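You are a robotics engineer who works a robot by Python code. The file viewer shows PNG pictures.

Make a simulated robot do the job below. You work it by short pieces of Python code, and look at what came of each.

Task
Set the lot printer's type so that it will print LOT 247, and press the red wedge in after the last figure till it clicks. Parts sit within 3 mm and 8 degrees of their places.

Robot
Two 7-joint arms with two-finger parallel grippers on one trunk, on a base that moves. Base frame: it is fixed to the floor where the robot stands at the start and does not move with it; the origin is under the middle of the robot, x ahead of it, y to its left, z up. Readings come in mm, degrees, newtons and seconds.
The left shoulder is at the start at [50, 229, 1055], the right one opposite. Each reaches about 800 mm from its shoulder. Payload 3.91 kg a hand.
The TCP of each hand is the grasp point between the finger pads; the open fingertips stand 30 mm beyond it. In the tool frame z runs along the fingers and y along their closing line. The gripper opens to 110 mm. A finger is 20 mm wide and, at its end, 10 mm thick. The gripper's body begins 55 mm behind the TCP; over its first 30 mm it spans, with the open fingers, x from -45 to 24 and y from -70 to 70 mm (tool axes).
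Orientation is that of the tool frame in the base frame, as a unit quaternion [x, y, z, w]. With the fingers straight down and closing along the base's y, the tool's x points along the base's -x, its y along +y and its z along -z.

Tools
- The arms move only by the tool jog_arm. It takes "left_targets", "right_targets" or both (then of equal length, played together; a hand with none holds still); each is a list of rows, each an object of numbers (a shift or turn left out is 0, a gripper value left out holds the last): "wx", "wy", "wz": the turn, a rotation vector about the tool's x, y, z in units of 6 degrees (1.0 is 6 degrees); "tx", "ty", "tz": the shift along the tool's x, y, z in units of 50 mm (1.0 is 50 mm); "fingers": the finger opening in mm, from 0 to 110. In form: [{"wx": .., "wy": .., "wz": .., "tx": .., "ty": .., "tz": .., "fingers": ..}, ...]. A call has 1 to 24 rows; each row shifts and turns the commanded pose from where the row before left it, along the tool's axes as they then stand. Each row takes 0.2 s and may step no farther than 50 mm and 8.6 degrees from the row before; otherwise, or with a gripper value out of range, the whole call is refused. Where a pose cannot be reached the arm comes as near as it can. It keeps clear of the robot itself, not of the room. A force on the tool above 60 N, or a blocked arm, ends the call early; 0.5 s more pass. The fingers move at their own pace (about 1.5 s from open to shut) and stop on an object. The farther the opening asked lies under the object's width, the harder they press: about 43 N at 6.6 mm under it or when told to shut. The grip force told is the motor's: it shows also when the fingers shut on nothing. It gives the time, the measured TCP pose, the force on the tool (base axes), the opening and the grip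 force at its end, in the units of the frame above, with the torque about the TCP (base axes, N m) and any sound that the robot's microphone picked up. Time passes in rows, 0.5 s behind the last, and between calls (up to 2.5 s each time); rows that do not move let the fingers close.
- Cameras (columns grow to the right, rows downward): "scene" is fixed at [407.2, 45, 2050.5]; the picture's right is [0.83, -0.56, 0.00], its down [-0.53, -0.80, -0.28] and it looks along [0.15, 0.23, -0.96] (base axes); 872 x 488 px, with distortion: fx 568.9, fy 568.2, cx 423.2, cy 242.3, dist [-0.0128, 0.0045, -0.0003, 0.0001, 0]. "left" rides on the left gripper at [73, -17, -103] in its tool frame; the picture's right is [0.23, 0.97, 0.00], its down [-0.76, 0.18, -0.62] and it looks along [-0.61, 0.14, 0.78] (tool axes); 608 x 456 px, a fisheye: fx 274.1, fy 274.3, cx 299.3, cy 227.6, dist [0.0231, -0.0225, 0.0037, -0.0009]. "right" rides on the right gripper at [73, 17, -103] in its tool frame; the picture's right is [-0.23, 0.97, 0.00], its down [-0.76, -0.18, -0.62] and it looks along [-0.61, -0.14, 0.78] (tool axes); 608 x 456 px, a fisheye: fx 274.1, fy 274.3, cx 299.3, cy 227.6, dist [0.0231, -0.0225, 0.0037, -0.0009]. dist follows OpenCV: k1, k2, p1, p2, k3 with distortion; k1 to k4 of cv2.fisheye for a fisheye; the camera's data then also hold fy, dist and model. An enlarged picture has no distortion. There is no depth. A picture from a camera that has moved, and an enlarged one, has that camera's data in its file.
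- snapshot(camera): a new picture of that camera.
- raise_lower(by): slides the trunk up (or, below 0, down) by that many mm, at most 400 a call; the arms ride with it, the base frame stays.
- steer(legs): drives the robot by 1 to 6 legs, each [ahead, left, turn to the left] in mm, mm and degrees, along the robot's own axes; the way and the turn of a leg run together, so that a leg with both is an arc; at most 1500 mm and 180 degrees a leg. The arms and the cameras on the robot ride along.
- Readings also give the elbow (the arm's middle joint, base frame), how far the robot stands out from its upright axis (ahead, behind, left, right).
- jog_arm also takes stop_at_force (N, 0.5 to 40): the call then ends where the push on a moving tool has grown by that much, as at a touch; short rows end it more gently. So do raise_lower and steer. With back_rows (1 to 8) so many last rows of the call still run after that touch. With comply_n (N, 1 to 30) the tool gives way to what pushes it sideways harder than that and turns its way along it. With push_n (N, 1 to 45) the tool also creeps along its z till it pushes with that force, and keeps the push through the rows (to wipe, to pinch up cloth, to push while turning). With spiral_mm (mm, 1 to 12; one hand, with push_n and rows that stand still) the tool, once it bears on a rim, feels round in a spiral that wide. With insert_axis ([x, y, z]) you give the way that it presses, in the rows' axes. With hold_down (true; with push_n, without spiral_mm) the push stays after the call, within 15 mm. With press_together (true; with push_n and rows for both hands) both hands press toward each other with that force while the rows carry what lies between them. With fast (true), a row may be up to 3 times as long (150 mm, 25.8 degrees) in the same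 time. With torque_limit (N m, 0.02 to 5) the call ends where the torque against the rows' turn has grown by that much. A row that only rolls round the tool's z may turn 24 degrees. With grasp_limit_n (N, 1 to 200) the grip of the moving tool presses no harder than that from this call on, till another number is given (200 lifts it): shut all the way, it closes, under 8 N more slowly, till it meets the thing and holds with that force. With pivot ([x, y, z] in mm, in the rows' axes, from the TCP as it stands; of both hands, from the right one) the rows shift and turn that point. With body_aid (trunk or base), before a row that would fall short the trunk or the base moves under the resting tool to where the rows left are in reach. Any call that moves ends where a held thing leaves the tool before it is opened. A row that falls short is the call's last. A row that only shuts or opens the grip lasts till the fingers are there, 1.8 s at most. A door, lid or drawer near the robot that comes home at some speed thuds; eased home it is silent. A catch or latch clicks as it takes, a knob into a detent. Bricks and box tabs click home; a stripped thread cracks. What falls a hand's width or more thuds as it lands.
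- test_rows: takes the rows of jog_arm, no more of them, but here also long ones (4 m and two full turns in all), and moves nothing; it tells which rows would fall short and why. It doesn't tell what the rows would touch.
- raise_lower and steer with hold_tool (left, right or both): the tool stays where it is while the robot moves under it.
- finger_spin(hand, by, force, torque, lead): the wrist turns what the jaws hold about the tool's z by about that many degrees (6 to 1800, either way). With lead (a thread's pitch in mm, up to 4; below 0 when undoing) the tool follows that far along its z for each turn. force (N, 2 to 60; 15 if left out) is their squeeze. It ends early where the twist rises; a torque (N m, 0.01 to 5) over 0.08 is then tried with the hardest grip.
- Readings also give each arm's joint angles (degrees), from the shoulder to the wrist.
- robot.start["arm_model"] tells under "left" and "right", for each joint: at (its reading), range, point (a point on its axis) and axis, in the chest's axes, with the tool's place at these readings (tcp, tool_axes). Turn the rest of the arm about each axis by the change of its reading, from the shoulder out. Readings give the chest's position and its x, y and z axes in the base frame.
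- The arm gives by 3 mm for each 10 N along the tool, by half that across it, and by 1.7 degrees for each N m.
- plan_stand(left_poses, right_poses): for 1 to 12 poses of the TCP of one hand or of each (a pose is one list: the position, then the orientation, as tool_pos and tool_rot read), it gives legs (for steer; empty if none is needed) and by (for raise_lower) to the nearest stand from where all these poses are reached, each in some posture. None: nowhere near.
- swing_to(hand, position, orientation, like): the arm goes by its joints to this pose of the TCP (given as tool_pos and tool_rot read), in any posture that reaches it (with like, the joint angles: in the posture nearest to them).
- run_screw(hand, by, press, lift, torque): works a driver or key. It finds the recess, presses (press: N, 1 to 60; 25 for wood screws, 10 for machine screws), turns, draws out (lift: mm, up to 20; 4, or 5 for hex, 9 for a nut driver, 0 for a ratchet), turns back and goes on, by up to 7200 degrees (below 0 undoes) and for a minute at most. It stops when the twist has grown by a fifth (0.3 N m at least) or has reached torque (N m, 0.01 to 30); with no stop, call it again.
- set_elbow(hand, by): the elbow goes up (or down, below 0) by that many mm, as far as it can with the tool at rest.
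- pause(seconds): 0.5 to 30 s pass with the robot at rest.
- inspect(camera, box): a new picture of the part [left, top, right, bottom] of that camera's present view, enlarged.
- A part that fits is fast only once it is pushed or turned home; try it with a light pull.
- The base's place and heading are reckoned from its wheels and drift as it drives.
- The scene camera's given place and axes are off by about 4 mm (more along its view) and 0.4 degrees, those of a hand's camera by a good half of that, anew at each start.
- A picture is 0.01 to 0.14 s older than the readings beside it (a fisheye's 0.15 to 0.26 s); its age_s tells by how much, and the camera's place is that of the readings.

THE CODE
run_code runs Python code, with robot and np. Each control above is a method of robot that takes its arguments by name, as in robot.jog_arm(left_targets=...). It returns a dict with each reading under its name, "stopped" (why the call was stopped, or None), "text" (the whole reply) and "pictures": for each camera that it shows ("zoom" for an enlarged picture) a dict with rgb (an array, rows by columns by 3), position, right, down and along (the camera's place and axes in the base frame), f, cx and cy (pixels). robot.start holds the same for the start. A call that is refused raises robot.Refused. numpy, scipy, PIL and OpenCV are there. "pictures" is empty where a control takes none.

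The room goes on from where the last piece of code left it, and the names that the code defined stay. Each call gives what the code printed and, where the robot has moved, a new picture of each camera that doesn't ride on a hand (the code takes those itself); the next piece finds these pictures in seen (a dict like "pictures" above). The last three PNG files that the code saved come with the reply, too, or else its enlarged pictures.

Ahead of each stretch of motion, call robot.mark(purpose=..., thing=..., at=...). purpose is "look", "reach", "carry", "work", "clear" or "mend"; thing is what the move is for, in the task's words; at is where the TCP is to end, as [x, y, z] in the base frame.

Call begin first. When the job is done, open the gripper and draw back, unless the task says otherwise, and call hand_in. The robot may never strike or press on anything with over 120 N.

Request:
begin()

```text
The code runs in /workdir/runs/start0.
time_s: 0.0
left_tool_pos: [359.6, 282.0, 1100.0]
left_tool_rot: [0.0, 1.0, 0.001, 0.0]
left_contact_force: [0.0, 0.1, 0.8]
left_torque: [-0.05, -0.01, 0.03]
left_gripper_width: 110.2
left_grip_force: 0.1
left_joint angles: [-12.9, 131.6, 37.1, 107.6, 134.1, -93.1, 37.6]
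left_elbow: [113.7, 453.1, 1262.2]
right_tool_pos: [463.5, -442.0, 1024.9]
right_tool_rot: [-0.001, 1.0, 0.0, 0.001]
right_contact_force: [-0.2, -0.6, -0.6]
right_torque: [0.01, -0.02, 0.0]
right_gripper_width: 110.1
right_grip_force: 0.0
right_joint angles: [-30.2, 127.2, 28.0, 80.6, 122.3, -88.0, 8.6]
right_elbow: [161.7, -468.4, 1215.0]
trunk travel left (down, up): [-275.0, 228.0]
robot x, y, heading: [-0.2, -0.8, 0.1]
stands out: [508.0, 295.0, 528.0, 539.0]
chest position: [1.0, 1.4, 1054.7]
chest axes: [[1.0, 0.0, 0.0], [0.0, 1.0, 0.0], [0.0, 0.0, 1.0]]
at 0 s; pictures: scene
```

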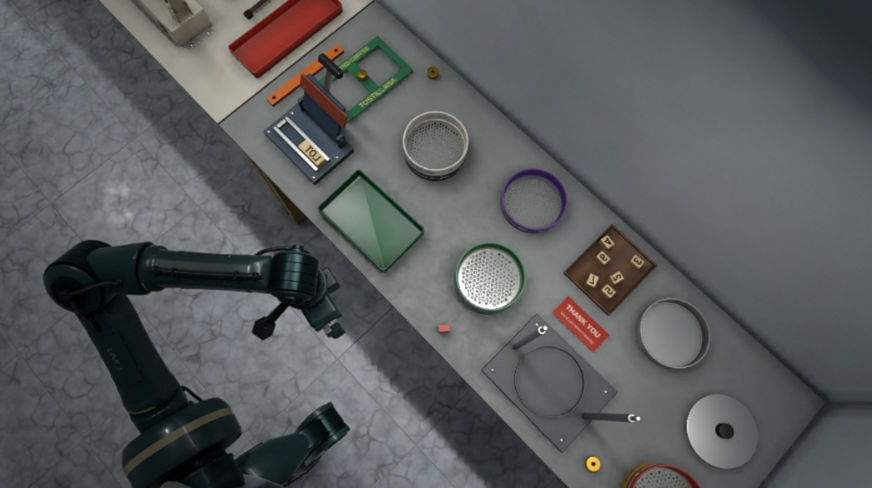

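```python
print({k:v for k,v in robot.start.items() if k not in('pictures',)})
from PIL import Image
def save(p,name):
    Image.fromarray(p['rgb']).save(name)
def info(p):
    return {k:(v if k!='rgb' else v.shape) for k,v in p.items()}
print(info(robot.start['pictures']['scene']))
z1=robot.inspect(camera='scene',box=[250,60,390,200])['pictures']['zoom'];save(z1,'a.png');print(info(z1))
z2=robot.inspect(camera='scene',box=[555,215,665,325])['pictures']['zoom'];save(z2,'b.png');print(info(z2))
z3=robot.inspect(camera='scene',box=[414,298,474,358])['pictures']['zoom'];save(z3,'c.png');print(info(z3))
```

```text
{'stopped': None, 'text': 'time_s: 0.0\nleft_tool_pos: [359.6, 282.0, 1100.0]\nleft_tool_rot: [0.0, 1.0, 0.001, 0.0]\nleft_contact_force: [0.0, 0.1, 0.8]\nleft_torque: [-0.05, -0.01, 0.03]\nleft_gripper_width: 110.2\nleft_grip_force: 0.1\nleft_joint angles: [-12.9, 131.6, 37.1, 107.6, 134.1, -93.1, 37.6]\nleft_elbow: [113.7, 453.1, 1262.2]\nright_tool_pos: [463.5, -442.0, 1024.9]\nright_tool_rot: [-0.001, 1.0, 0.0, 0.001]\nright_contact_force: [-0.2, -0.6, -0.6]\nright_torque: [0.01, -0.02, 0.0]\nright_gripper_width: 110.1\nright_grip_force: 0.0\nright_joint angles: [-30.2, 127.2, 28.0, 80.6, 122.3, -88.0, 8.6]\nright_elbow: [161.7, -468.4, 1215.0]\ntrunk travel left (down, up): [-275.0, 228.0]\nrobot x, y, heading: [-0.2, -0.8, 0.1]\nstands out: [508.0, 295.0, 528.0, 539.0]\nchest position: [1.0, 1.4, 1054.7]\nchest axes: [[1.0, 0.0, 0.0], [0.0, 1.0, 0.0], [0.0, 0.0, 1.0]]', 'time_s': 0.0, 'left_tool_pos': [359.6, 282.0, 1100.0], 'left_tool_rot': [0.0, 1.0, 0.001, 0.0], 'left_contact_force': [0.0, 0.1, 0.8], 'left_torque': [-0.05, -0.01, 0.03], 'left_gripper_width': 110.2, 'left_grip_force': 0.1, 'left_joint angles': [-12.9, 131.6, 37.1, 107.6, 134.1, -93.1, 37.6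], 'left_elbow': [113.7, 453.1, 1262.2], 'right_tool_pos': [463.5, -442.0, 1024.9], 'right_tool_rot': [-0.001, 1.0, 0.0, 0.001], 'right_contact_force': [-0.2, -0.6, -0.6], 'right_torque': [0.01, -0.02, 0.0], 'right_gripper_width': 110.1, 'right_grip_force': 0.0, 'right_joint angles': [-30.2, 127.2, 28.0, 80.6, 122.3, -88.0, 8.6], 'right_elbow': [161.7, -468.4, 1215.0], 'trunk travel left (down, up)': [-275.0, 228.0], 'robot x, y, heading': [-0.2, -0.8, 0.1], 'stands out': [508.0, 295.0, 528.0, 539.0], 'chest position': [1.0, 1.4, 1054.7], 'chest axes': [[1.0, 0.0, 0.0], [0.0, 1.0, 0.0], [0.0, 0.0, 1.0]], 'arm_model': {'left': {'at': [-12.95, 131.56, 37.11, 107.59, 134.1, -93.06, 37.56], 'range': [[-66.0, 170.0], [-23.0, 147.0], [-147.0, 147.0], [2.0, 144.0], [-164.0, 164.0], [-115.0, 115.0], [-172.0, 172.0]], 'point': [[50.0, 164.6, 0.0], [50.0, 229.0, 0.0], [63.8, 298.6, 60.1], [113.7, 453.0, 205.6], [197.9, 406.5, 224.7], [359.5, 282.5, 235.6], [359.5, 282.5, 180.6]], 'axis': [[0.0, -1.0, 0.0], [0.9746, 0.0, -0.2241], [-0.1487, -0.7483, -0.6465], [0.4542, 0.5291, -0.7168], [-0.7924, 0.6076, -0.0536], [-0.6085, -0.7936, -0.0005], [-0.0005, -0.0003, 1.0]], 'slides': [False, False, False, False, False, False, False], 'tcp': [359.6, 282.6, 45.6], 'tool_axes': [[-1.0, -0.0013, -0.0005], [-0.0013, 1.0, 0.0003], [0.0005, 0.0003, -1.0]]}, 'right': {'at': [-30.21, 127.16, 28.01, 80.55, 122.33, -88.04, 8.62], 'range': [[-66.0, 170.0], [-23.0, 147.0], [-147.0, 147.0], [2.0, 144.0], [-164.0, 164.0], [-115.0, 115.0], [-172.0, 172.0]], 'point': [[50.0, -164.6, 0.0], [50.0, -229.0, 0.0], [78.3, -303.1, 48.5], [163.3, -470.4, 159.4], [261.0, -472.7, 166.9], [462.6, -442.3, 160.0], [462.6, -442.4, 105.0]], 'axis': [[0.0, -1.0, 0.0], [-0.8642, 0.0, 0.5032], [0.304, -0.797, 0.522], [-0.0517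, 0.5333, 0.8443], [0.9883, 0.149, -0.0336], [0.1491, -0.9888, 0.0003], [0.0006, -0.0002, -1.0]], 'slides': [False, False, False, False, False, False, False], 'tcp': [462.7, -442.4, -30.0], 'tool_axes': [[-1.0, 0.0008, -0.0006], [0.0008, 1.0, -0.0002], [0.0006, -0.0002, -1.0]]}}}
{'position': array([ 407.2,   45. , 2050.5]), 'right': array([ 0.8309, -0.5565,  0.    ]), 'down': array([-0.5346, -0.7982, -0.2774]), 'along': array([ 0.1544,  0.2305, -0.9607]), 'f': 568.9, 'cx': 423.2, 'cy': 242.3, 'fy': 568.2, 'dist': array([-0.0128,  0.0045, -0.0003,  0.0001,  0.    ]), 'model': 'radial', 'age_s': 0.111, 'rgb': (488, 872, 3)}
{'position': array([ 407.2,   45. , 2050.5]), 'right': array([ 0.8309, -0.5565,  0.    ]), 'down': array([-0.5346, -0.7982, -0.2774]), 'along': array([ 0.1544,  0.2305, -0.9607]), 'f': 1971.9, 'cx': 794.3, 'cy': 634.0, 'age_s': 0.111, 'rgb': (487, 872, 3)}
{'position': array([ 407.2,   45. , 2050.5]), 'right': array([ 0.8309, -0.5565,  0.    ]), 'down': array([-0.5346, -0.7982, -0.2774]), 'along': array([ 0.1544,  0.2305, -0.9607]), 'f': 2510.4, 'cx': -389.9, 'cy': 120.8, 'age_s': 0.111, 'rgb': (487, 872, 3)}
{'position': array([ 407.2,   45. , 2050.5]), 'right': array([ 0.8309, -0.5565,  0.    ]), 'down': array([-0.5346, -0.7982, -0.2774]), 'along': array([ 0.1544,  0.2305, -0.9607]), 'f': 4609.4, 'cx': 267.0, 'cy': -452.2, 'age_s': 0.111, 'rgb': (487, 872, 3)}
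at 0 s; pictures: a.png, b.png, c.png
```

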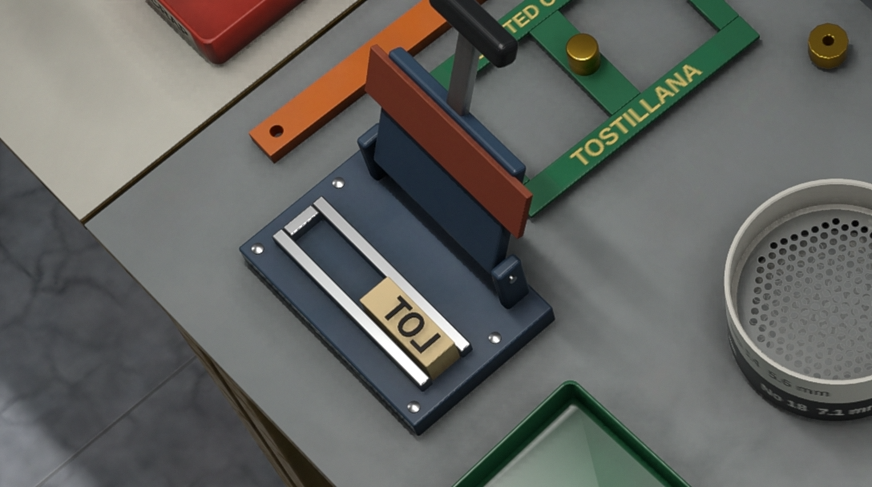

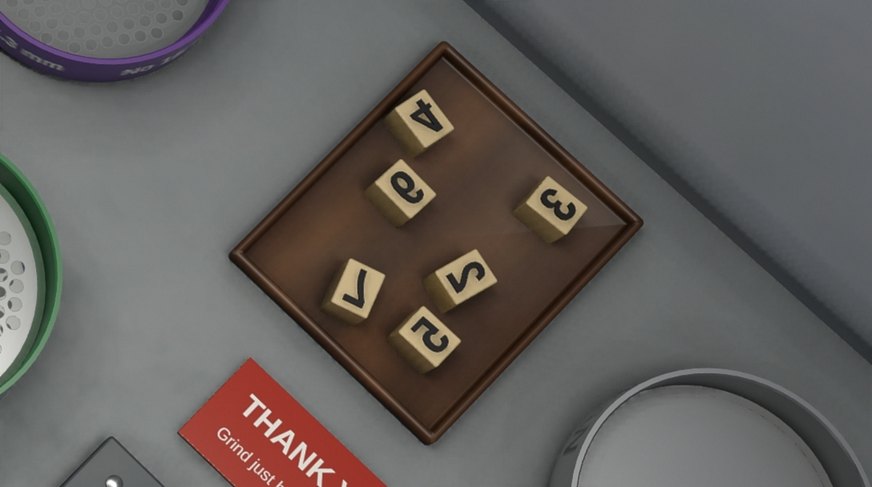

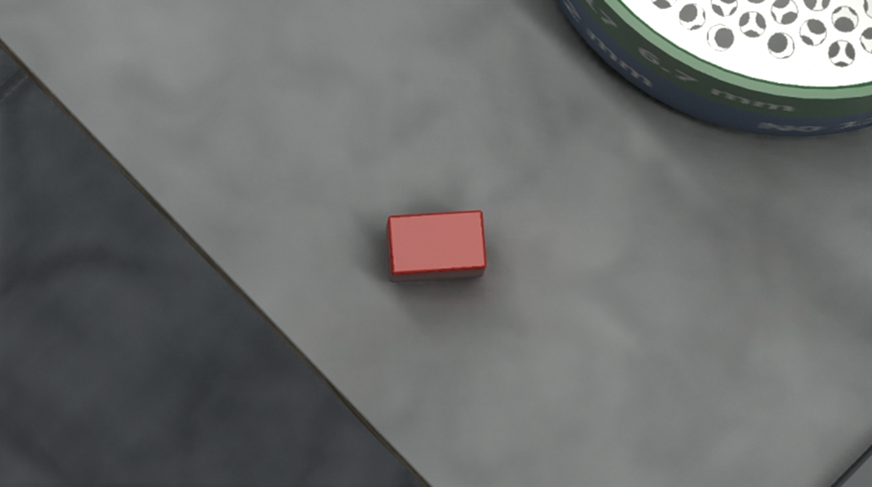

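```python
z1=robot.inspect(camera='scene',box=[268,108,338,178])['pictures']['zoom'];save(z1,'a.png');print(info(z1))
L0=robot.snapshot(camera='left')['pictures']['left'];save(L0,'b.png');print(info(L0))
R0=robot.snapshot(camera='right')['pictures']['right'];save(R0,'c.png');print(info(R0))
```

```text
{'position': array([ 407.2,   45. , 2050.5]), 'right': array([ 0.8309, -0.5565,  0.    ]), 'down': array([-0.5346, -0.7982, -0.2774]), 'along': array([ 0.1544,  0.2305, -0.9607]), 'f': 3946.3, 'cx': 1270.6, 'cy': 933.9, 'age_s': 0.111, 'rgb': (487, 872, 3)}
{'position': array([ 285.1,  264.5, 1204. ]), 'right': array([-0.2279,  0.9736, -0.0017]), 'down': array([0.7609, 0.1792, 0.6237]), 'along': array([ 0.6075,  0.1408, -0.7817]), 'f': 274.1, 'cx': 299.3, 'cy': 227.6, 'fy': 274.3, 'dist': array([ 0.0231, -0.0225,  0.0037, -0.0009]), 'model': 'fisheye', 'age_s': 0.192, 'rgb': (456, 608, 3)}
{'position': array([ 389.4, -424.3, 1127.9]), 'right': array([0.2282, 0.9736, 0.0015]), 'down': array([ 0.761 , -0.1793,  0.6234]), 'along': array([ 0.6072, -0.1412, -0.7819]), 'f': 274.1, 'cx': 299.3, 'cy': 227.6, 'fy': 274.3, 'dist': array([ 0.0231, -0.0225,  0.0037, -0.0009]), 'model': 'fisheye', 'age_s': 0.212, 'rgb': (456, 608, 3)}
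at 0 s; pictures: a.png, b.png, c.png
```

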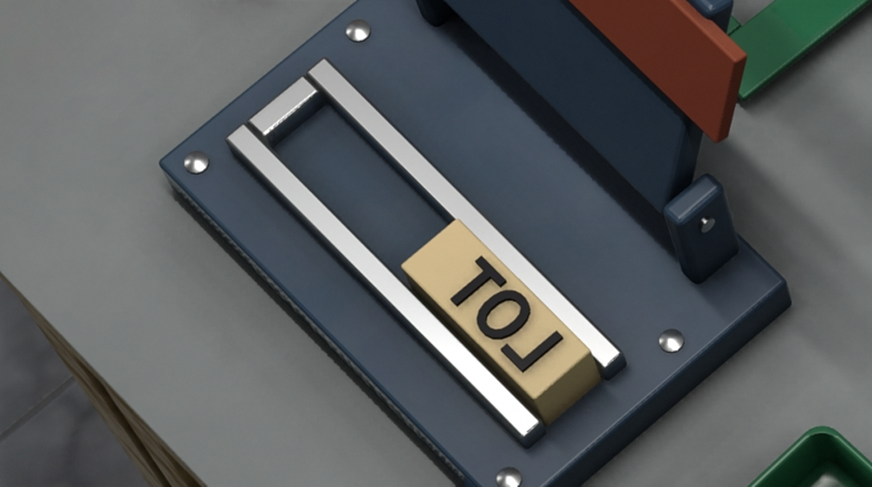

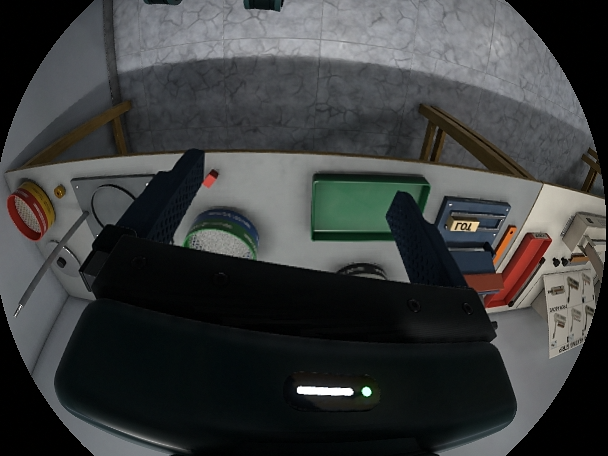

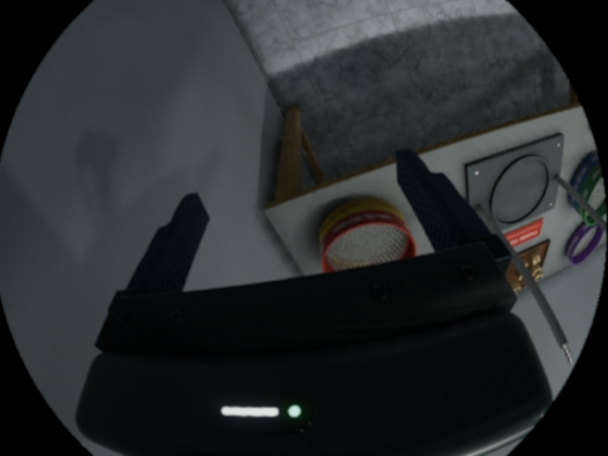

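```python
import cv2
from scipy.spatial.transform import Rotation as Rot
def Rm(p): return np.array([p['right'],p['down'],p['along']],float).T
def ray(p,u,v):
    f=p['f'];fy=p.get('fy',f)
    K=np.array([[f,0,p['cx']],[0,fy,p['cy']],[0,0,1.]])
    pt=np.array([[[u,v]]],float)
    m=p.get('model')
    if m=='fisheye': x=cv2.fisheye.undistortPoints(pt,K,np.array(p['dist'],float))[0,0]
    elif m=='radial': x=cv2.undistortPoints(pt,K,np.array(p['dist'],float))[0,0]
    else: x=np.array([(u-p['cx'])/f,(v-p['cy'])/fy])
    d=Rm(p)@np.array([x[0],x[1],1.]); return np.array(p['position'],float),d/np.linalg.norm(d)
def atz(p,u,v,z):
    o,d=ray(p,u,v); return o+d*(z-o[2])/d[2]
def proj(p,X):
    X=np.atleast_2d(np.array(X,float))
    c=(X-np.array(p['position']))@Rm(p)
    f=p['f'];fy=p.get('fy',f)
    K=np.array([[f,0,p['cx']],[0,fy,p['cy']],[0,0,1.]])
    m=p.get('model')
    if m=='fisheye':
        r=np.hypot(c[:,0],c[:,1]);th=np.arctan2(r,c[:,2]);k=p['dist']
        td=th*(1+k[0]*th**2+k[1]*th**4+k[2]*th**6+k[3]*th**8)
        s=td/np.maximum(r,1e-9)
        return np.stack([f*c[:,0]*s+p['cx'],fy*c[:,1]*s+p['cy']],1)
    if m=='radial':
        return cv2.projectPoints(c,np.zeros(3),np.zeros(3),K,np.array(p['dist'],float))[0][:,0]
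    return np.stack([f*c[:,0]/c[:,2]+p['cx'],fy*c[:,1]/c[:,2]+p['cy']],1)
def tri(*obs):
    A=np.zeros((3,3));b=np.zeros(3);rs=[]
    for p,u,v in obs:
        o,d=ray(p,u,v);M=np.eye(3)-np.outer(d,d);A+=M;b+=M@o;rs.append((o,M))
    X=np.linalg.solve(A,b)
    return X,[float(np.linalg.norm(M@(X-o))) for o,M in rs]
np.set_printoptions(precision=1,suppress=True,linewidth=150)
S0=robot.start['pictures']['scene']
Sp=z1;St=z2;Sw=z3
Lp=robot.inspect(camera='left',box=[425,185,525,265])['pictures']['zoom'];save(Lp,'a.png');print(info(Lp))
Lw=robot.inspect(camera='left',box=[180,150,250,210])['pictures']['zoom'];save(Lw,'b.png');print(info(Lw))
Rt=robot.inspect(camera='right',box=[480,210,580,300])['pictures']['zoom'];save(Rt,'c.png');print(info(Rt))
```

```text
{'position': array([ 285.1,  264.5, 1204. ]), 'right': array([-0.2,  1. , -0. ]), 'down': array([0.8, 0.2, 0.6]), 'along': array([ 0.6,  0.1, -0.8]), 'f': 1031.8, 'cx': -507.3, 'cy': 317.1, 'age_s': 0.192, 'rgb': (608, 608, 3)}
{'position': array([ 285.1,  264.5, 1204. ]), 'right': array([-0.2,  1. , -0. ]), 'down': array([0.8, 0.2, 0.6]), 'along': array([ 0.6,  0.1, -0.8]), 'f': 2066.9, 'cx': 984.4, 'cy': 691.2, 'age_s': 0.192, 'rgb': (608, 608, 3)}
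{'position': array([ 389.4, -424.3, 1127.9]), 'right': array([0.2, 1. , 0. ]), 'down': array([ 0.8, -0.2,  0.6]), 'along': array([ 0.6, -0.1, -0.8]), 'f': 645.6, 'cx': -497.3, 'cy': 194.5, 'age_s': 0.212, 'rgb': (608, 608, 3)}
at 0 s; pictures: a.png, b.png, c.png
```

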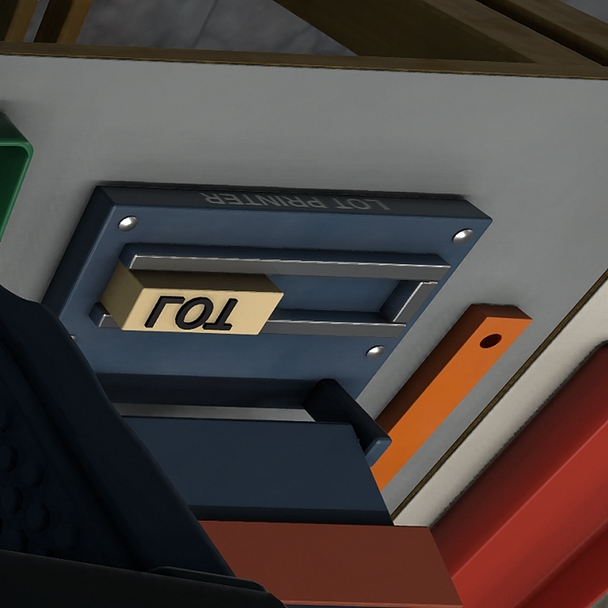

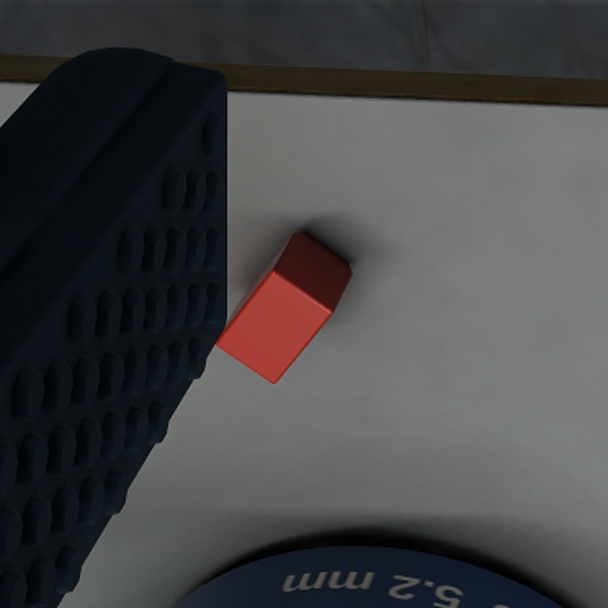

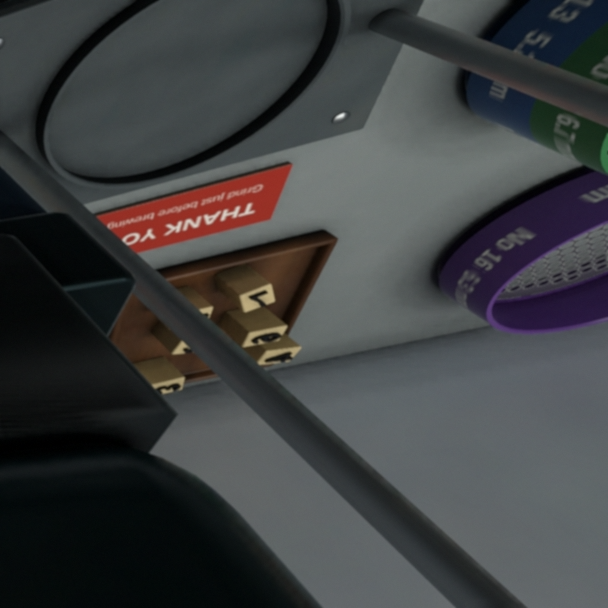

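```python
for n,a,b in [('screw near hi',(196,162),(462,236)),('screw far hi',(358,31),(375,351)),('screw near lo',(508,479),(127,223)),
 ('LOT top near hi',(402,266),(284,291)),('LOT top far hi',(457,219),(257,335)),('LOT top near lo',(535,402),(143,287)),('LOT top far lo',(591,352),(121,331)),
 ('rail near hi outer',(228,138),(449,266)),('rail far hi outer',(326,59),(401,336)),('plate corner near hi',(160,163),(492,219))]:
    print(n,*tri((Sp,*a),(Lp,*b)))
for n,a,b in [('w1',(389,216),(332,312)),('w2',(482,211),(275,383)),('w3',(486,267),(217,344)),('w4',(392,274),(275,270))]:
    print(n,*tri((Sw,*a),(Lw,*b)))
print('tray corner',*tri((St,230,257),(Rt,337,238)))
print('7',*tri((St,360,290),(Rt,257,298)))
print('card',*tri((St,250,358),(Rt,291,163)))
```

```text
screw near hi [454.7 799.7 777.4] [1.8632820625954343, 1.863282062595588]
screw far hi [528.2 812.  778.6] [1.4976764859130094, 1.4976764859129146]
screw near lo [484.5 631.1 780.8] [2.2907681439880063, 2.290768143987725]
LOT top near hi [493.  711.6 800.7] [1.3905987517712142, 1.3905987517709735]
LOT top far hi [517.9 714.  804.3] [1.8616144078003178, 1.861614407800271]
LOT top near lo [504.9 640.2 804. ] [1.589585237504128, 1.5895852375041155]
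LOT top far lo [530.2 644.1 806.5] [1.73579684985, 1.7357968498497793]
rail near hi outer [468.1 796.7 786. ] [1.490165212983842, 1.490165212983829]
rail far hi outer [511.3 803.5 788.7] [0.30737014835051013, 0.30737014835062965]
plate corner near hi [443.7 807.7 775.9] [1.550084422539719, 1.5500844225397714]
w1 [532.2 171.9 792.7] [1.327010998665182, 1.327010998665202]
w2 [554.4 159.3 791.2] [1.6145807563058863, 1.6145807563058192]
w3 [546.8 146.2 791.3] [1.8321722628624195, 1.832172262862491]
w4 [524.4 158.8 792.4] [1.8733810196588976, 1.8733810196587197]
tray corner [843.7 108.1 772.8] [4.0228148970723225, 4.022814897072125]
7 [881.2  57.  789.9] [2.5591941764638535, 2.559194176464036]
card [808.3  70.7 746.4] [17.374430651904394, 17.374430651904532]
at 0 s; pictures: none, as the robot has not moved
```

```python
def ortho(p,x0,x1,y0,y1,z,s=1.0,grid=100,name=None):
    # image: up=+x, left=+y
    H=int((x1-x0)*s);W=int((y1-y0)*s)
    jj,ii=np.meshgrid(np.arange(W),np.arange(H))
    X=np.stack([x1-ii/s,y1-jj/s,np.full(ii.shape,z,float)],-1).reshape(-1,3)
    uv=proj(p,X).reshape(H,W,2).astype(np.float32)
    im=cv2.remap(np.ascontiguousarray(p['rgb']),uv[...,0],uv[...,1],cv2.INTER_CUBIC)
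    if grid:
        for x in np.arange(np.ceil(x0/grid)*grid,x1,grid):
            i=int(round((x1-x)*s));cv2.line(im,(0,i),(W,i),(255,255,0),1);cv2.putText(im,str(int(x)),(2,i-2),0,0.4,(255,255,0),1)
        for y in np.arange(np.ceil(y0/grid)*grid,y1,grid):
            j=int(round((y1-y)*s));cv2.line(im,(j,0),(j,H),(0,255,255),1);cv2.putText(im,str(int(y)),(j+2,12),0,0.4,(0,255,255),1)
    if name: Image.fromarray(im).save(name)
    return im
ortho(S0,0,1200,-600,1100,763,0.7,100,'a.png')
ortho(St,820,1030,-80,130,790,4,0,'b.png')
ortho(Sp,430,600,600,840,790,4,0,'c.png');
```

```text
at 0 s; pictures: a.png, b.png, c.png
```

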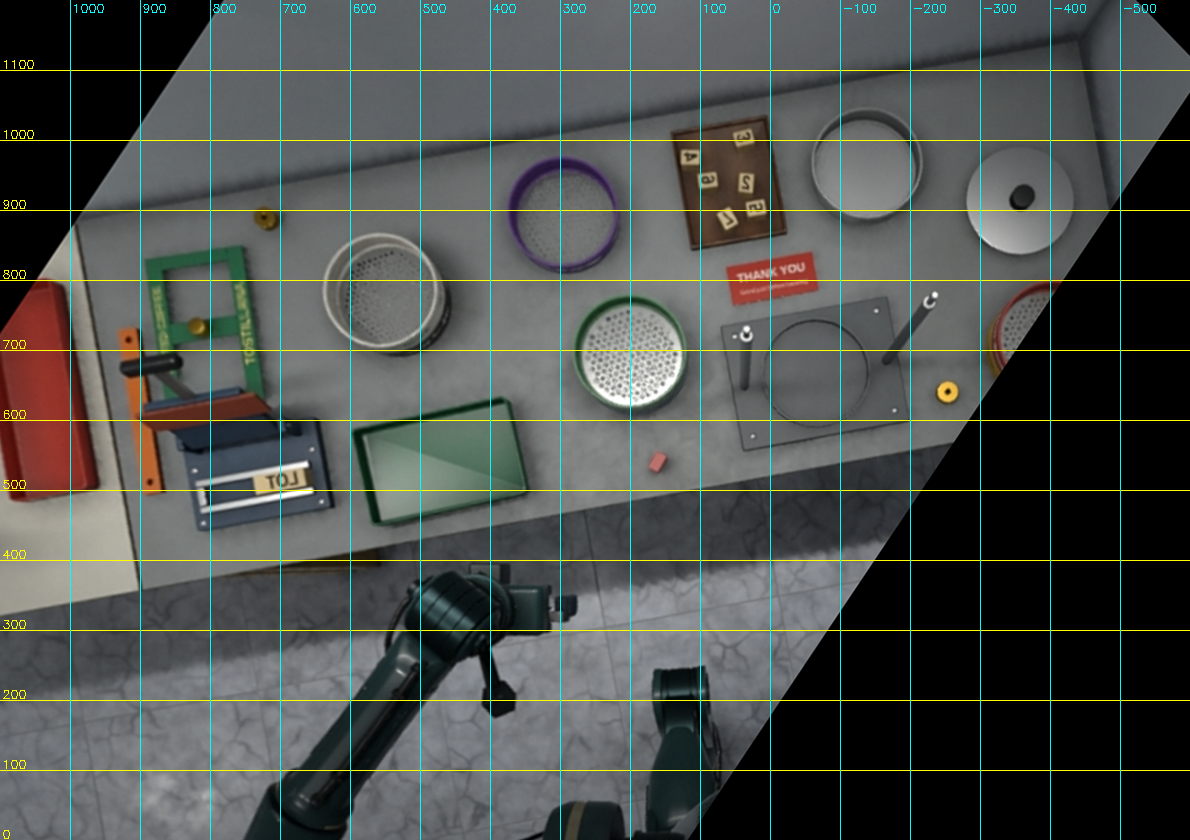

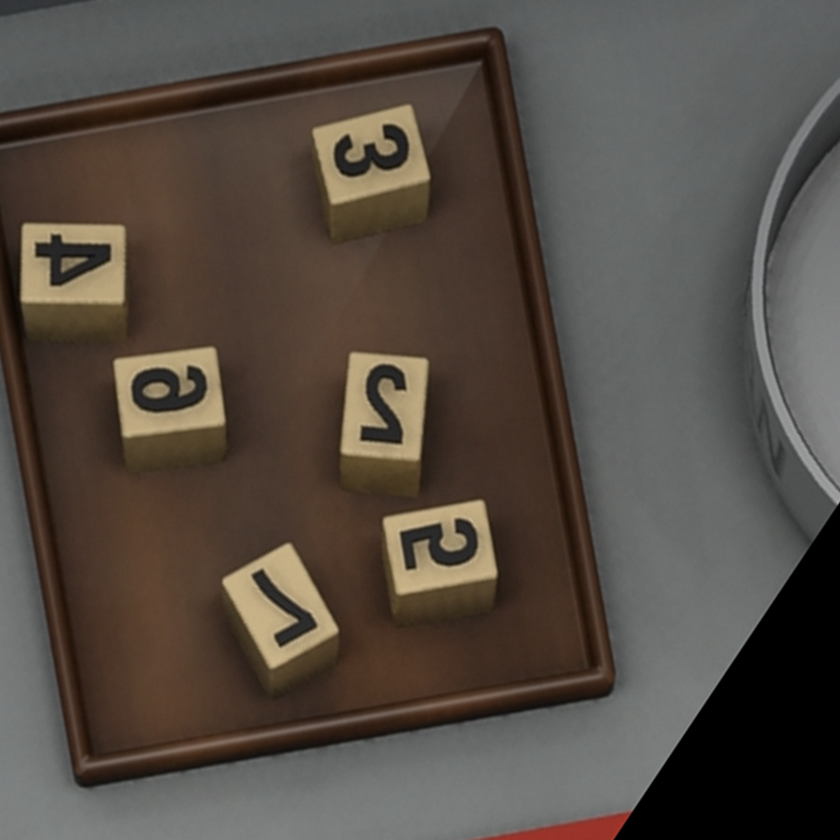

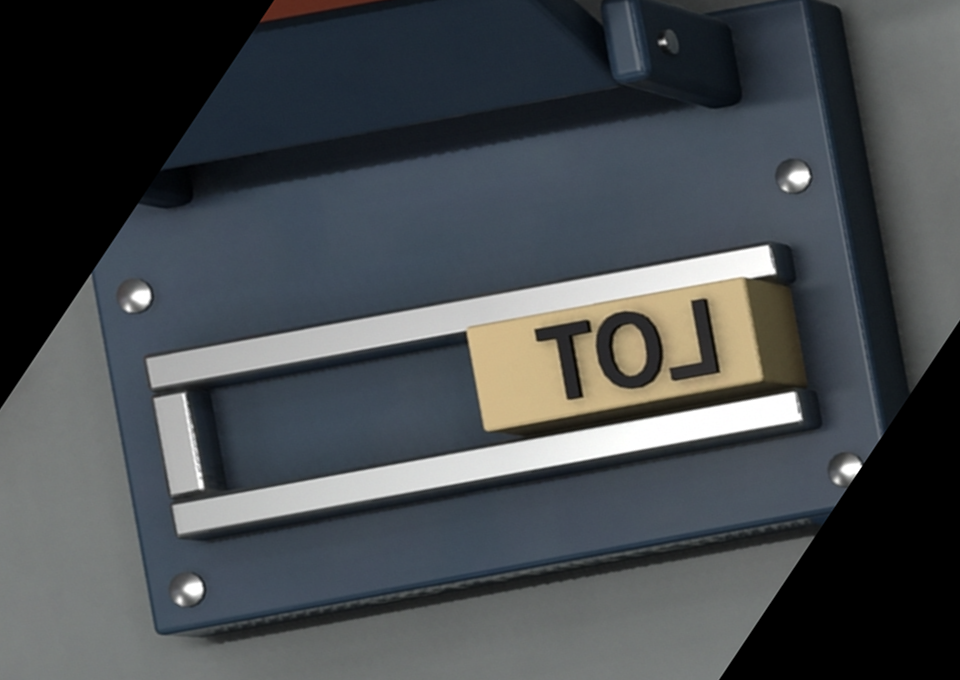

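```python
Sb=robot.inspect(camera='scene',box=[40,330,360,487])['pictures']['zoom'];save(Sb,'a.png')
Lb=robot.inspect(camera='left',box=[100,0,340,120])['pictures']['zoom'];save(Lb,'b.png')
Lp2=robot.inspect(camera='left',box=[430,210,540,320])['pictures']['zoom'];save(Lp2,'c.png')
print(atz(L0,262,10,50),atz(L0,160,4,50))
```

```text
[183.4  92.8  50. ] [ 182.  -342.2   50. ]
at 0 s; pictures: a.png, b.png, c.png
```

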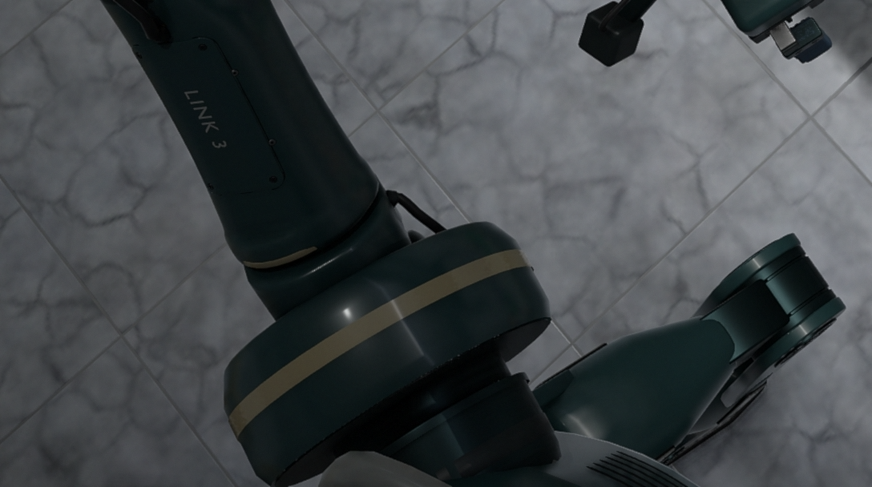

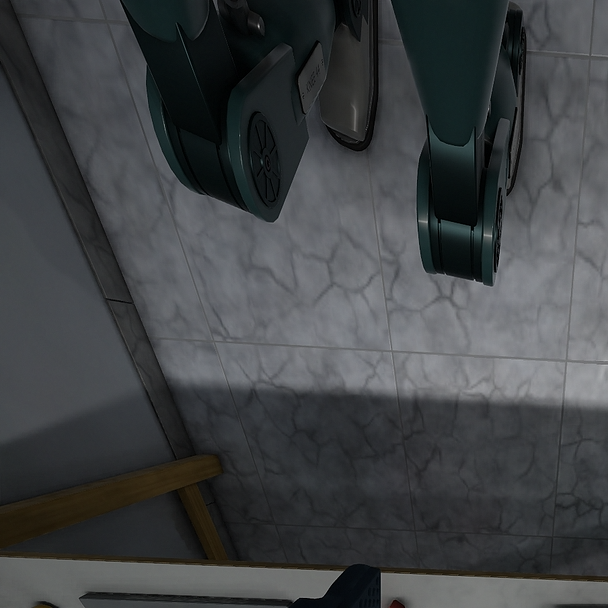

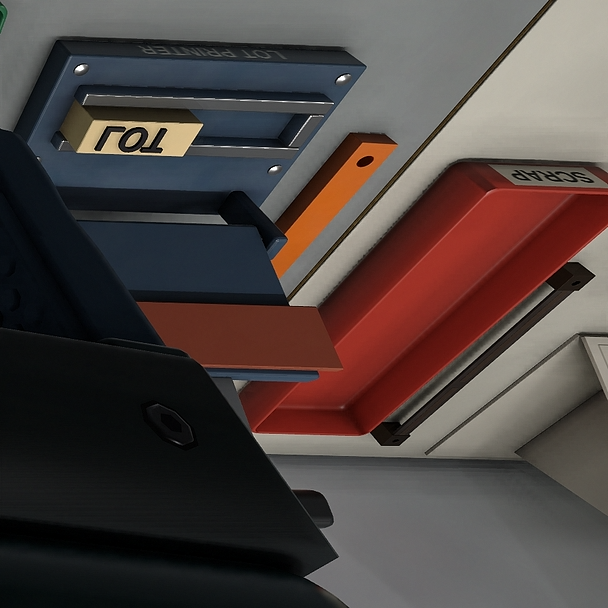

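```python
Sp2=robot.inspect(camera='scene',box=[280,48,370,158])['pictures']['zoom'];save(Sp2,'a.png')
Ss=robot.inspect(camera='scene',box=[475,305,655,455])['pictures']['zoom'];save(Ss,'b.png')
Ls=robot.inspect(camera='left',box=[0,170,170,330])['pictures']['zoom'];save(Ls,'c.png')
```

```text
at 0 s; pictures: a.png, b.png, c.png
```

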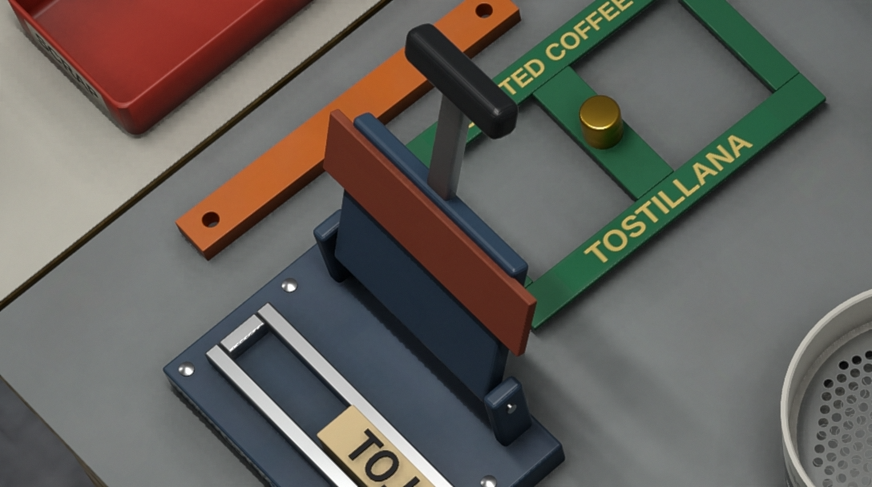

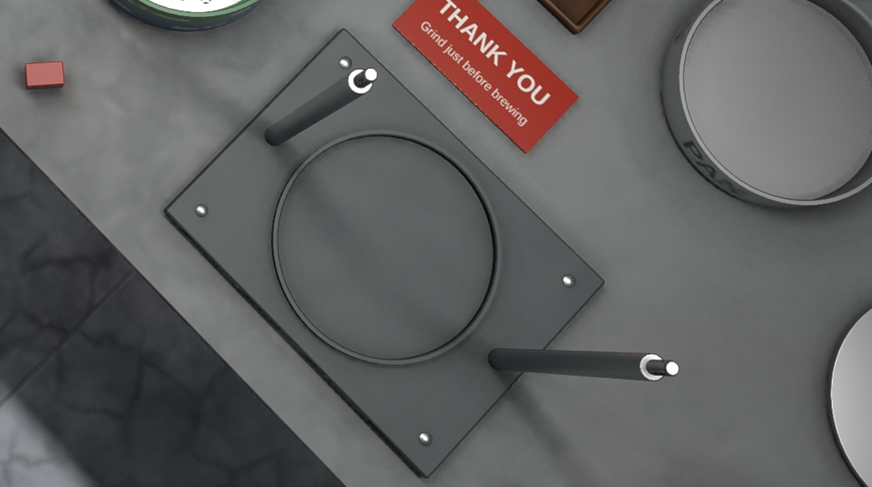

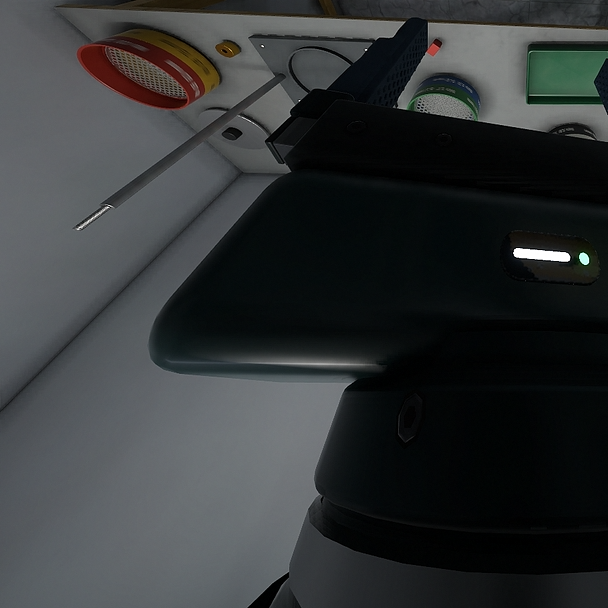

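```python
def nt(X,a=10.):
    a=np.radians(a);X=np.array(X,float);return np.array([X[0]*np.cos(a)+X[1]*np.sin(a),-X[0]*np.sin(a)+X[1]*np.cos(a),X[2]])
def xy(N,a=10.): return nt(N,-a)
for n,o in [('pad low hi',((Sp2,323,166),(Lp2,317,307))),('pad top hi',((Sp2,331,113),(Lp2,343,367))),('handle hi',((Sp2,412,32),(Lp2,330,510))),
 ('post2 top',((Ss,672,368),(Ls,77,229))),('post2 bot',((Ss,495,359),(Ls,281,77))),('knee',((Sb,815,268),(Lb,457,275)))]:
    X,e=tri(*o);print(n,X,nt(X),e)
b=atz(Ss,273,136,770);print('post1',b,nt(b))
for z in (1000,1050,1080,1100): print(atz(Ss,370,75,z))
print('chan',nt([493,711.6,800]),nt([517.9,714,804]),nt([504.9,640.2,804]),nt([530.2,644.1,806]))
for uv in [(220,123),(300,222),(430,352),(560,478)]: print(nt(atz(S0,*uv,763)))
def quat(R): return Rot.from_matrix(R).as_quat()
def toolR(hx,tilt=0.):
    # fingers down; hx: heading (deg) of tool -x (0 = start pose); tilt: fingers lean toward heading hx
    R0_=np.diag([-1.,1,-1])
    return Rot.from_euler('z',hx,degrees=True).as_matrix()@Rot.from_euler('y',-tilt,degrees=True).as_matrix()@R0_
def pose(p,R): return [float(v) for v in p]+[float(v) for v in quat(R)]
print(toolR(0,30))
for tilt in (0,20,35):
    P=[pose([937,35,805],toolR(-4,tilt)),pose([975,113,805],toolR(0,tilt)),pose([888,60,805],toolR(30,tilt)),pose([495,740,815],toolR(10,tilt)),pose([539,159,805],toolR(60,0)),pose([488,780,815],toolR(100,0))]
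    try: print(tilt,robot.plan_stand(left_poses=P)['text'])
    except Exception as e: print(e)
```

```text
pad low hi [570.2 810.9 866.5] [702.3 699.6 866.5] [0.9474000367682264, 0.947400036768036]
pad top hi [584.4 813.1 901.6] [716.7 699.2 901.6] [0.6524050596812214, 0.6524050596812866]
handle hi [629.1 783.3 972.7] [755.6 662.1 972.7] [0.28138289207766576, 0.28138289207784367]
post2 top [ 688.1 -163.5 1086.1] [ 649.2 -280.5 1086.1] [2.750163298289477, 2.7501632982894524]
post2 bot [ 683.4 -159.2  783.5] [ 645.3 -275.4  783.5] [4.291251369601804, 4.291251369602233]
knee [212.7 152.3 468.4] [235.9 113.  468.4] [3.9985635891890046, 3.998563589189016]
post1 [647.2  36.7 770. ] [643.8 -76.2 770. ]
[ 670.5   35.1 1000. ]
[ 658.    35.6 1050. ]
[ 650.5   35.9 1080. ]
[ 645.5   36.1 1100. ]
chan [609.1 615.2 800. ] [634.  613.2 804. ] [608.4 542.8 804. ] [634.  542.2 806. ]
[514.  820.9 763. ]
[489.4 481.4 763. ]
[500.5  47.2 763. ]
[ 515.7 -331.7  763. ]
[[-0.9  0.   0.5]
 [ 0.   1.   0. ]
 [-0.5  0.  -0.9]]
0 legs: [[225.0, 225.0, 0.0], [0.0, 0.0, -60.0]]
by: 100.0
20 legs: [[300.0, 75.0, 0.0], [0.0, 0.0, -15.0]]
by: -200.0
35 legs: [[300.0, 75.0, 0.0], [0.0, 0.0, -15.0]]
by: -200.0
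at 0 s; pictures: scene
```

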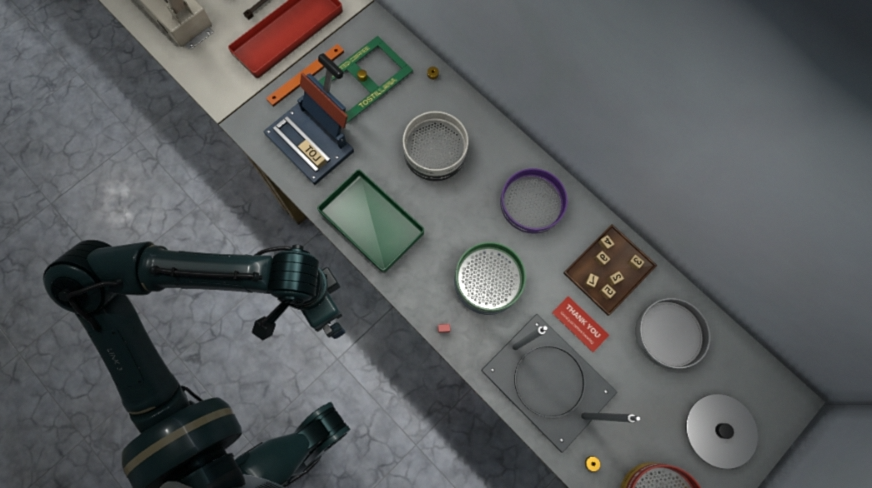

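```python
from scipy.optimize import least_squares
AM=robot.start['arm_model']
def fk(q,side='left',pts=False):
    m=AM[side];R=np.eye(3);t=np.zeros(3);P=[]
    for i in range(7):
        a=np.array(m['axis'][i]);a=a/np.linalg.norm(a);p=np.array(m['point'][i])
        P.append(R@p+t)
        Ri=Rot.from_rotvec(a*np.radians(q[i]-m['at'][i])).as_matrix()
        t=t+R@(p-Ri@p);R=R@Ri
    T=R@np.array(m['tcp'])+t;Rt_=R@np.array(m['tool_axes']).T
    return (T,Rt_,np.array(P)) if pts else (T,Rt_)
rng=np.array(AM['left']['range'])
def ik(p,R,q0,side='left',w=0.02):
    def res(q):
        T,Rt_=fk(q,side)
        mid=(q-rng.mean(1))/((rng[:,1]-rng[:,0])/2)
        return np.r_[T-p,200*Rot.from_matrix(R.T@Rt_).as_rotvec(),0.5*mid**4,w*0.05*(q-q0)]
    s=least_squares(res,np.clip(q0,rng[:,0]+1,rng[:,1]-1),bounds=(rng[:,0],rng[:,1]),max_nfev=60)
    return s.x,np.linalg.norm(s.fun[:6])
q_start=np.array(AM['left']['at'])
T,Rt_,P=fk(q_start,pts=True);print(P,np.linalg.norm(P[3]-P[1]),np.linalg.norm(P[5]-P[3]))
for e in (2,10,20,30,45):
    q=q_start.copy();q[3]=e;P=fk(q,pts=True)[2];print(e,np.linalg.norm(P[5]-P[1]))
Rz=lambda a:Rot.from_euler('z',a,degrees=True).as_matrix()
def tips(N,h,tilt,up=0):
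    R=toolR(h,tilt);return np.array(N,float)-24*R[:,2]+[0,0,up],R
def evalstand(nc,tc,th,zc,t2,t4,t7,verbose=True):
    L=[('2',tips((929,-128,783),-14,t2)),('2up',tips((929,-128,783),-14,t2,70)),('p2',tips((621,641,796),0,t2)),('p2up',tips((621,641,796),0,t2,70)),
       ('4',tips((980,-58,783),-10,t4)),('4up',tips((980,-58,783),-10,t4,70)),('p4',tips((621,660,796),90,t4)),('7',tips((885,-95,783),-70,t7)),('p7',tips((621,668,796),90,t7)),
       ('w',tips((558,63,785),50,0)),('pw',tips((621,685,800),90,0)),('pwup',tips((621,685,800),90,0,70))]
    q=q_start.copy();out=[]
    for n,(p,R) in L:
        pc=Rz(-th)@(p-[nc,tc,zc]);Rc=Rz(-th)@R
        q,e=ik(pc,Rc,q)
        P=fk(q,pts=True)[2];el=Rz(th)@P[3]+[nc,tc,zc]
        mar=np.minimum(q-rng[:,0],rng[:,1]-q)
        out.append((e,mar.min()))
        if verbose: print(n,q,'e %.1f mar %.0f'%(e,mar.min()),'elbow',el,'d %.0f'%np.linalg.norm(P[5]-P[1]))
    return out
evalstand(250,60,-45,1055,25,20,15);
```

```text
[[ 50.  164.6   0. ]
 [ 50.  229.    0. ]
 [ 63.8 298.6  60.1]
 [113.7 453.  205.6]
 [197.9 406.5 224.7]
 [359.5 282.5 235.6]
 [359.5 282.5 180.6]] 310.65261949644014 300.6457882625333
2 610.595230260775
10 611.1526684754436
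20 607.6645813125743
30 599.55307149919
45 578.8615670737647
2 [-66.  147.   31.2  79.7  93.7 -42.4  76.1] e 3.0 mar 0 elbow [ 737.1  123.3 1147.4] d 494
2up [-62.1 141.7  41.6  80.7  92.8 -55.1  70.8] e 0.0 mar 4 elbow [ 738.   152.9 1159.3] d 491
p2 [-51.4  15.9 110.7  88.   65.9 -96.8 -42.9] e 0.0 mar 15 elbow [354.9 424.3 877.7] d 467
p2up [ -57.9   19.4  116.7   89.3   71.  -103.2  -37.8] e 0.0 mar 8 elbow [356.9 446.3 910.5] d 462
4 [ 56.   45.5 -43.6  70.8  46.3 -86.7  47.1] e 0.0 mar 28 elbow [735.7 197.1 940. ] d 521
4up [ 67.3  48.8 -51.1  72.5  53.5 -92.   48.5] e 0.0 mar 23 elbow [749.2 200.  983.2] d 516
p4 [  34.2  138.3 -121.    95.4  126.5  -22.9   68.1] e 0.0 mar 9 elbow [ 508.6  435.1 1231. ] d 440
7 [ 60.7  53.6 -58.   83.4  72.5 -80.4  -0.8] e 0.0 mar 35 elbow [742.2 230.1 967.5] d 482
p7 [  42.4  140.  -121.5   89.   131.2  -32.    58.4] e 0.0 mar 7 elbow [ 484.   450.1 1215.3] d 463
w [  24.4   53.6  -36.7  144.    71.5 -115.   166. ] e 37.9 mar 0 elbow [685.4 291.  885. ] d 227
pw [ -36.4   99.  -123.6   67.5   75.4   74.9  166. ] e 0.0 mar 6 elbow [ 672.6  398.  1087.2] d 529
pwup [ -41.8  100.9 -131.    67.8   79.9   86.9  165.3] e 0.0 mar 7 elbow [ 678.3  390.1 1096.6] d 529
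at 0 s; pictures: none, as the robot has not moved
```

```python
m=AM['left'];AX=np.array(m['axis']);AX/=np.linalg.norm(AX,axis=1)[:,None];PT=np.array(m['point']);AT=np.array(m['at']);TC=np.array(m['tcp'])
U,_,Vt=np.linalg.svd(np.array(m['tool_axes']).T);TA=U@Vt
KS=[np.array([[0,-a[2],a[1]],[a[2],0,-a[0]],[-a[1],a[0],0]]) for a in AX];K2=[k@k for k in KS]
def fkJ(q):
    R=np.eye(3);t=np.zeros(3);P=np.zeros((7,3));A=np.zeros((7,3));d=np.radians(q-AT)
    for i in range(7):
        P[i]=R@PT[i]+t;A[i]=R@AX[i]
        Ri=np.eye(3)+np.sin(d[i])*KS[i]+(1-np.cos(d[i]))*K2[i]
        t=t+R@(PT[i]-Ri@PT[i]);R=R@Ri
    T=R@TC+t
    J=np.vstack([np.cross(A,T-P).T,200*A.T])
    return T,R@TA,P,J
MID=rng.mean(1);HW=(rng[:,1]-rng[:,0])/2
def rv(R):
    v=np.array([R[2,1]-R[1,2],R[0,2]-R[2,0],R[1,0]-R[0,1]])/2;s=np.linalg.norm(v);c=(np.trace(R)-1)/2
    return v*(np.arctan2(s,c)/s if s>1e-9 else 1)
def ikc(p,R,q,it=4):
    q=q.copy()
    for k in range(it):
        T,Rc,P,J=fkJ(q)
        e=np.r_[p-T,200*rv(R@Rc.T)]
        Ji=J.T@np.linalg.inv(J@J.T+100*np.eye(6))
        u=(q-MID)/HW;g=-np.sign(u)*np.abs(u)**3*0.12
        dq=Ji@e+(np.eye(7)-Ji@J)@g*(k<it-1)
        q=np.clip(q+np.degrees(np.clip(dq,-.25,.25)),rng[:,0],rng[:,1])
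    T,Rc,P,J=fkJ(q)
    return q,np.linalg.norm(np.r_[p-T,200*rv(R@Rc.T)]),P
def evalstand(nc,tc,th,zc,t2,t4,t7,tw=0,verbose=True):
    W=[('2up',(929,-128,880),-14,t2),('2',(929,-128,783),-14,t2),('2up',(929,-128,920),-14,t2),('via',(600,400,930),0,t2),('p2up',(621,641,860),0,t2),('p2',(621,641,796),0,t2),('p2up',(600,600,900),0,t2),
       ('4up',(980,-58,900),-10,t4),('4',(980,-58,783),-10,t4),('4up',(980,-58,900),-10,t4),('p4up',(621,660,860),90,t4),('p4',(621,660,796),90,t4),('p4up',(600,620,900),90,t4),
       ('7up',(885,-95,900),-70,t7),('7',(885,-95,783),-70,t7),('7up',(885,-95,900),-70,t7),('p7up',(621,668,860),90,t7),('p7',(621,668,796),90,t7),
       ('wup',(558,63,860),50,tw),('w',(558,63,785),50,tw),('pwup',(621,685,860),90,tw),('pw',(621,685,790),90,tw)]
    q=q_start.copy();T,Rc,_,_=fkJ(q);prev=np.r_[Rz(th)@(T+[0,0,0])+[nc,tc,zc-24],th,0];out=[]
    for n,N,h,tl in W:
        cur=np.r_[N,h,tl].astype(float);k=max(2,int(np.linalg.norm(cur[:3]-prev[:3])/70));em=0;mm=999
        for s in np.linspace(0,1,k+1)[1:]:
            c=prev+(cur-prev)*s;p,R=tips(c[:3],c[3],c[4])
            q,e,P=ikc(Rz(-th)@(p-[nc,tc,zc]),Rz(-th)@R,q)
            em=max(em,e);mm=min(mm,np.minimum(q-rng[:,0],rng[:,1]-q).min())
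        prev=cur;d=np.linalg.norm(P[5]-P[1]);out.append((em,mm,d))
        if verbose: print(n,q,'e %.1f mar %.0f'%(em,mm),'elbow',Rz(th)@P[3]+[nc,tc,zc],'d %.0f'%d)
    return np.array(out)
import time;t0=time.time()
res=[]
for th in (-30,-45,-60):
  for nc in (190,230):
    for tc in (30,90,150):
      for zc in (1055,1150):
        o=evalstand(nc,tc,th,zc,25,20,15,0,False)
        print(th,nc,tc,zc,'err %.1f mar %.0f dmax %.0f'%(o[:,0].max(),o[:,1].min(),o[:,2].max()))
print(time.time()-t0)
```

```text
-30 190 30 1055 err 252.5 mar 0 dmax 598
-30 190 30 1150 err 319.8 mar 0 dmax 573
-30 190 90 1055 err 321.0 mar 0 dmax 605
-30 190 90 1150 err 1245.5 mar 0 dmax 611
-30 190 150 1055 err 386.9 mar 0 dmax 606
-30 190 150 1150 err 1397.4 mar 0 dmax 611
-30 230 30 1055 err 546.9 mar 0 dmax 571
-30 230 30 1150 err 486.6 mar 0 dmax 600
-30 230 90 1055 err 255.8 mar 0 dmax 585
-30 230 90 1150 err 409.5 mar 0 dmax 611
-30 230 150 1055 err 329.5 mar 0 dmax 596
-30 230 150 1150 err 393.4 mar 0 dmax 609
-45 190 30 1055 err 83.0 mar 0 dmax 580
-45 190 30 1150 err 185.7 mar 0 dmax 596
-45 190 90 1055 err 136.0 mar 0 dmax 584
-45 190 90 1150 err 223.6 mar 0 dmax 577
-45 190 150 1055 err 216.9 mar 0 dmax 598
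-45 190 150 1150 err 1166.5 mar 0 dmax 611
-45 230 30 1055 err 153.7 mar 0 dmax 565
-45 230 30 1150 err 130.6 mar 0 dmax 581
-45 230 90 1055 err 148.6 mar 0 dmax 549
-45 230 90 1150 err 173.0 mar 0 dmax 572
-45 230 150 1055 err 192.4 mar 0 dmax 578
-45 230 150 1150 err 239.0 mar 0 dmax 602
-60 190 30 1055 err 221.4 mar 0 dmax 611
-60 190 30 1150 err 140.2 mar 0 dmax 611
-60 190 90 1055 err 721.0 mar 0 dmax 541
-60 190 90 1150 err 158.1 mar 0 dmax 582
-60 190 150 1055 err 227.5 mar 0 dmax 566
-60 190 150 1150 err 156.8 mar 0 dmax 586
-60 230 30 1055 err 258.9 mar 0 dmax 609
-60 230 30 1150 err 882.4 mar 0 dmax 562
-60 230 90 1055 err 267.5 mar 0 dmax 551
-60 230 90 1150 err 191.6 mar 0 dmax 569
-60 230 150 1055 err 270.3 mar 0 dmax 532
-60 230 150 1150 err 176.9 mar 0 dmax 543
8.500203847885132
at 0 s; pictures: none, as the robot has not moved
```

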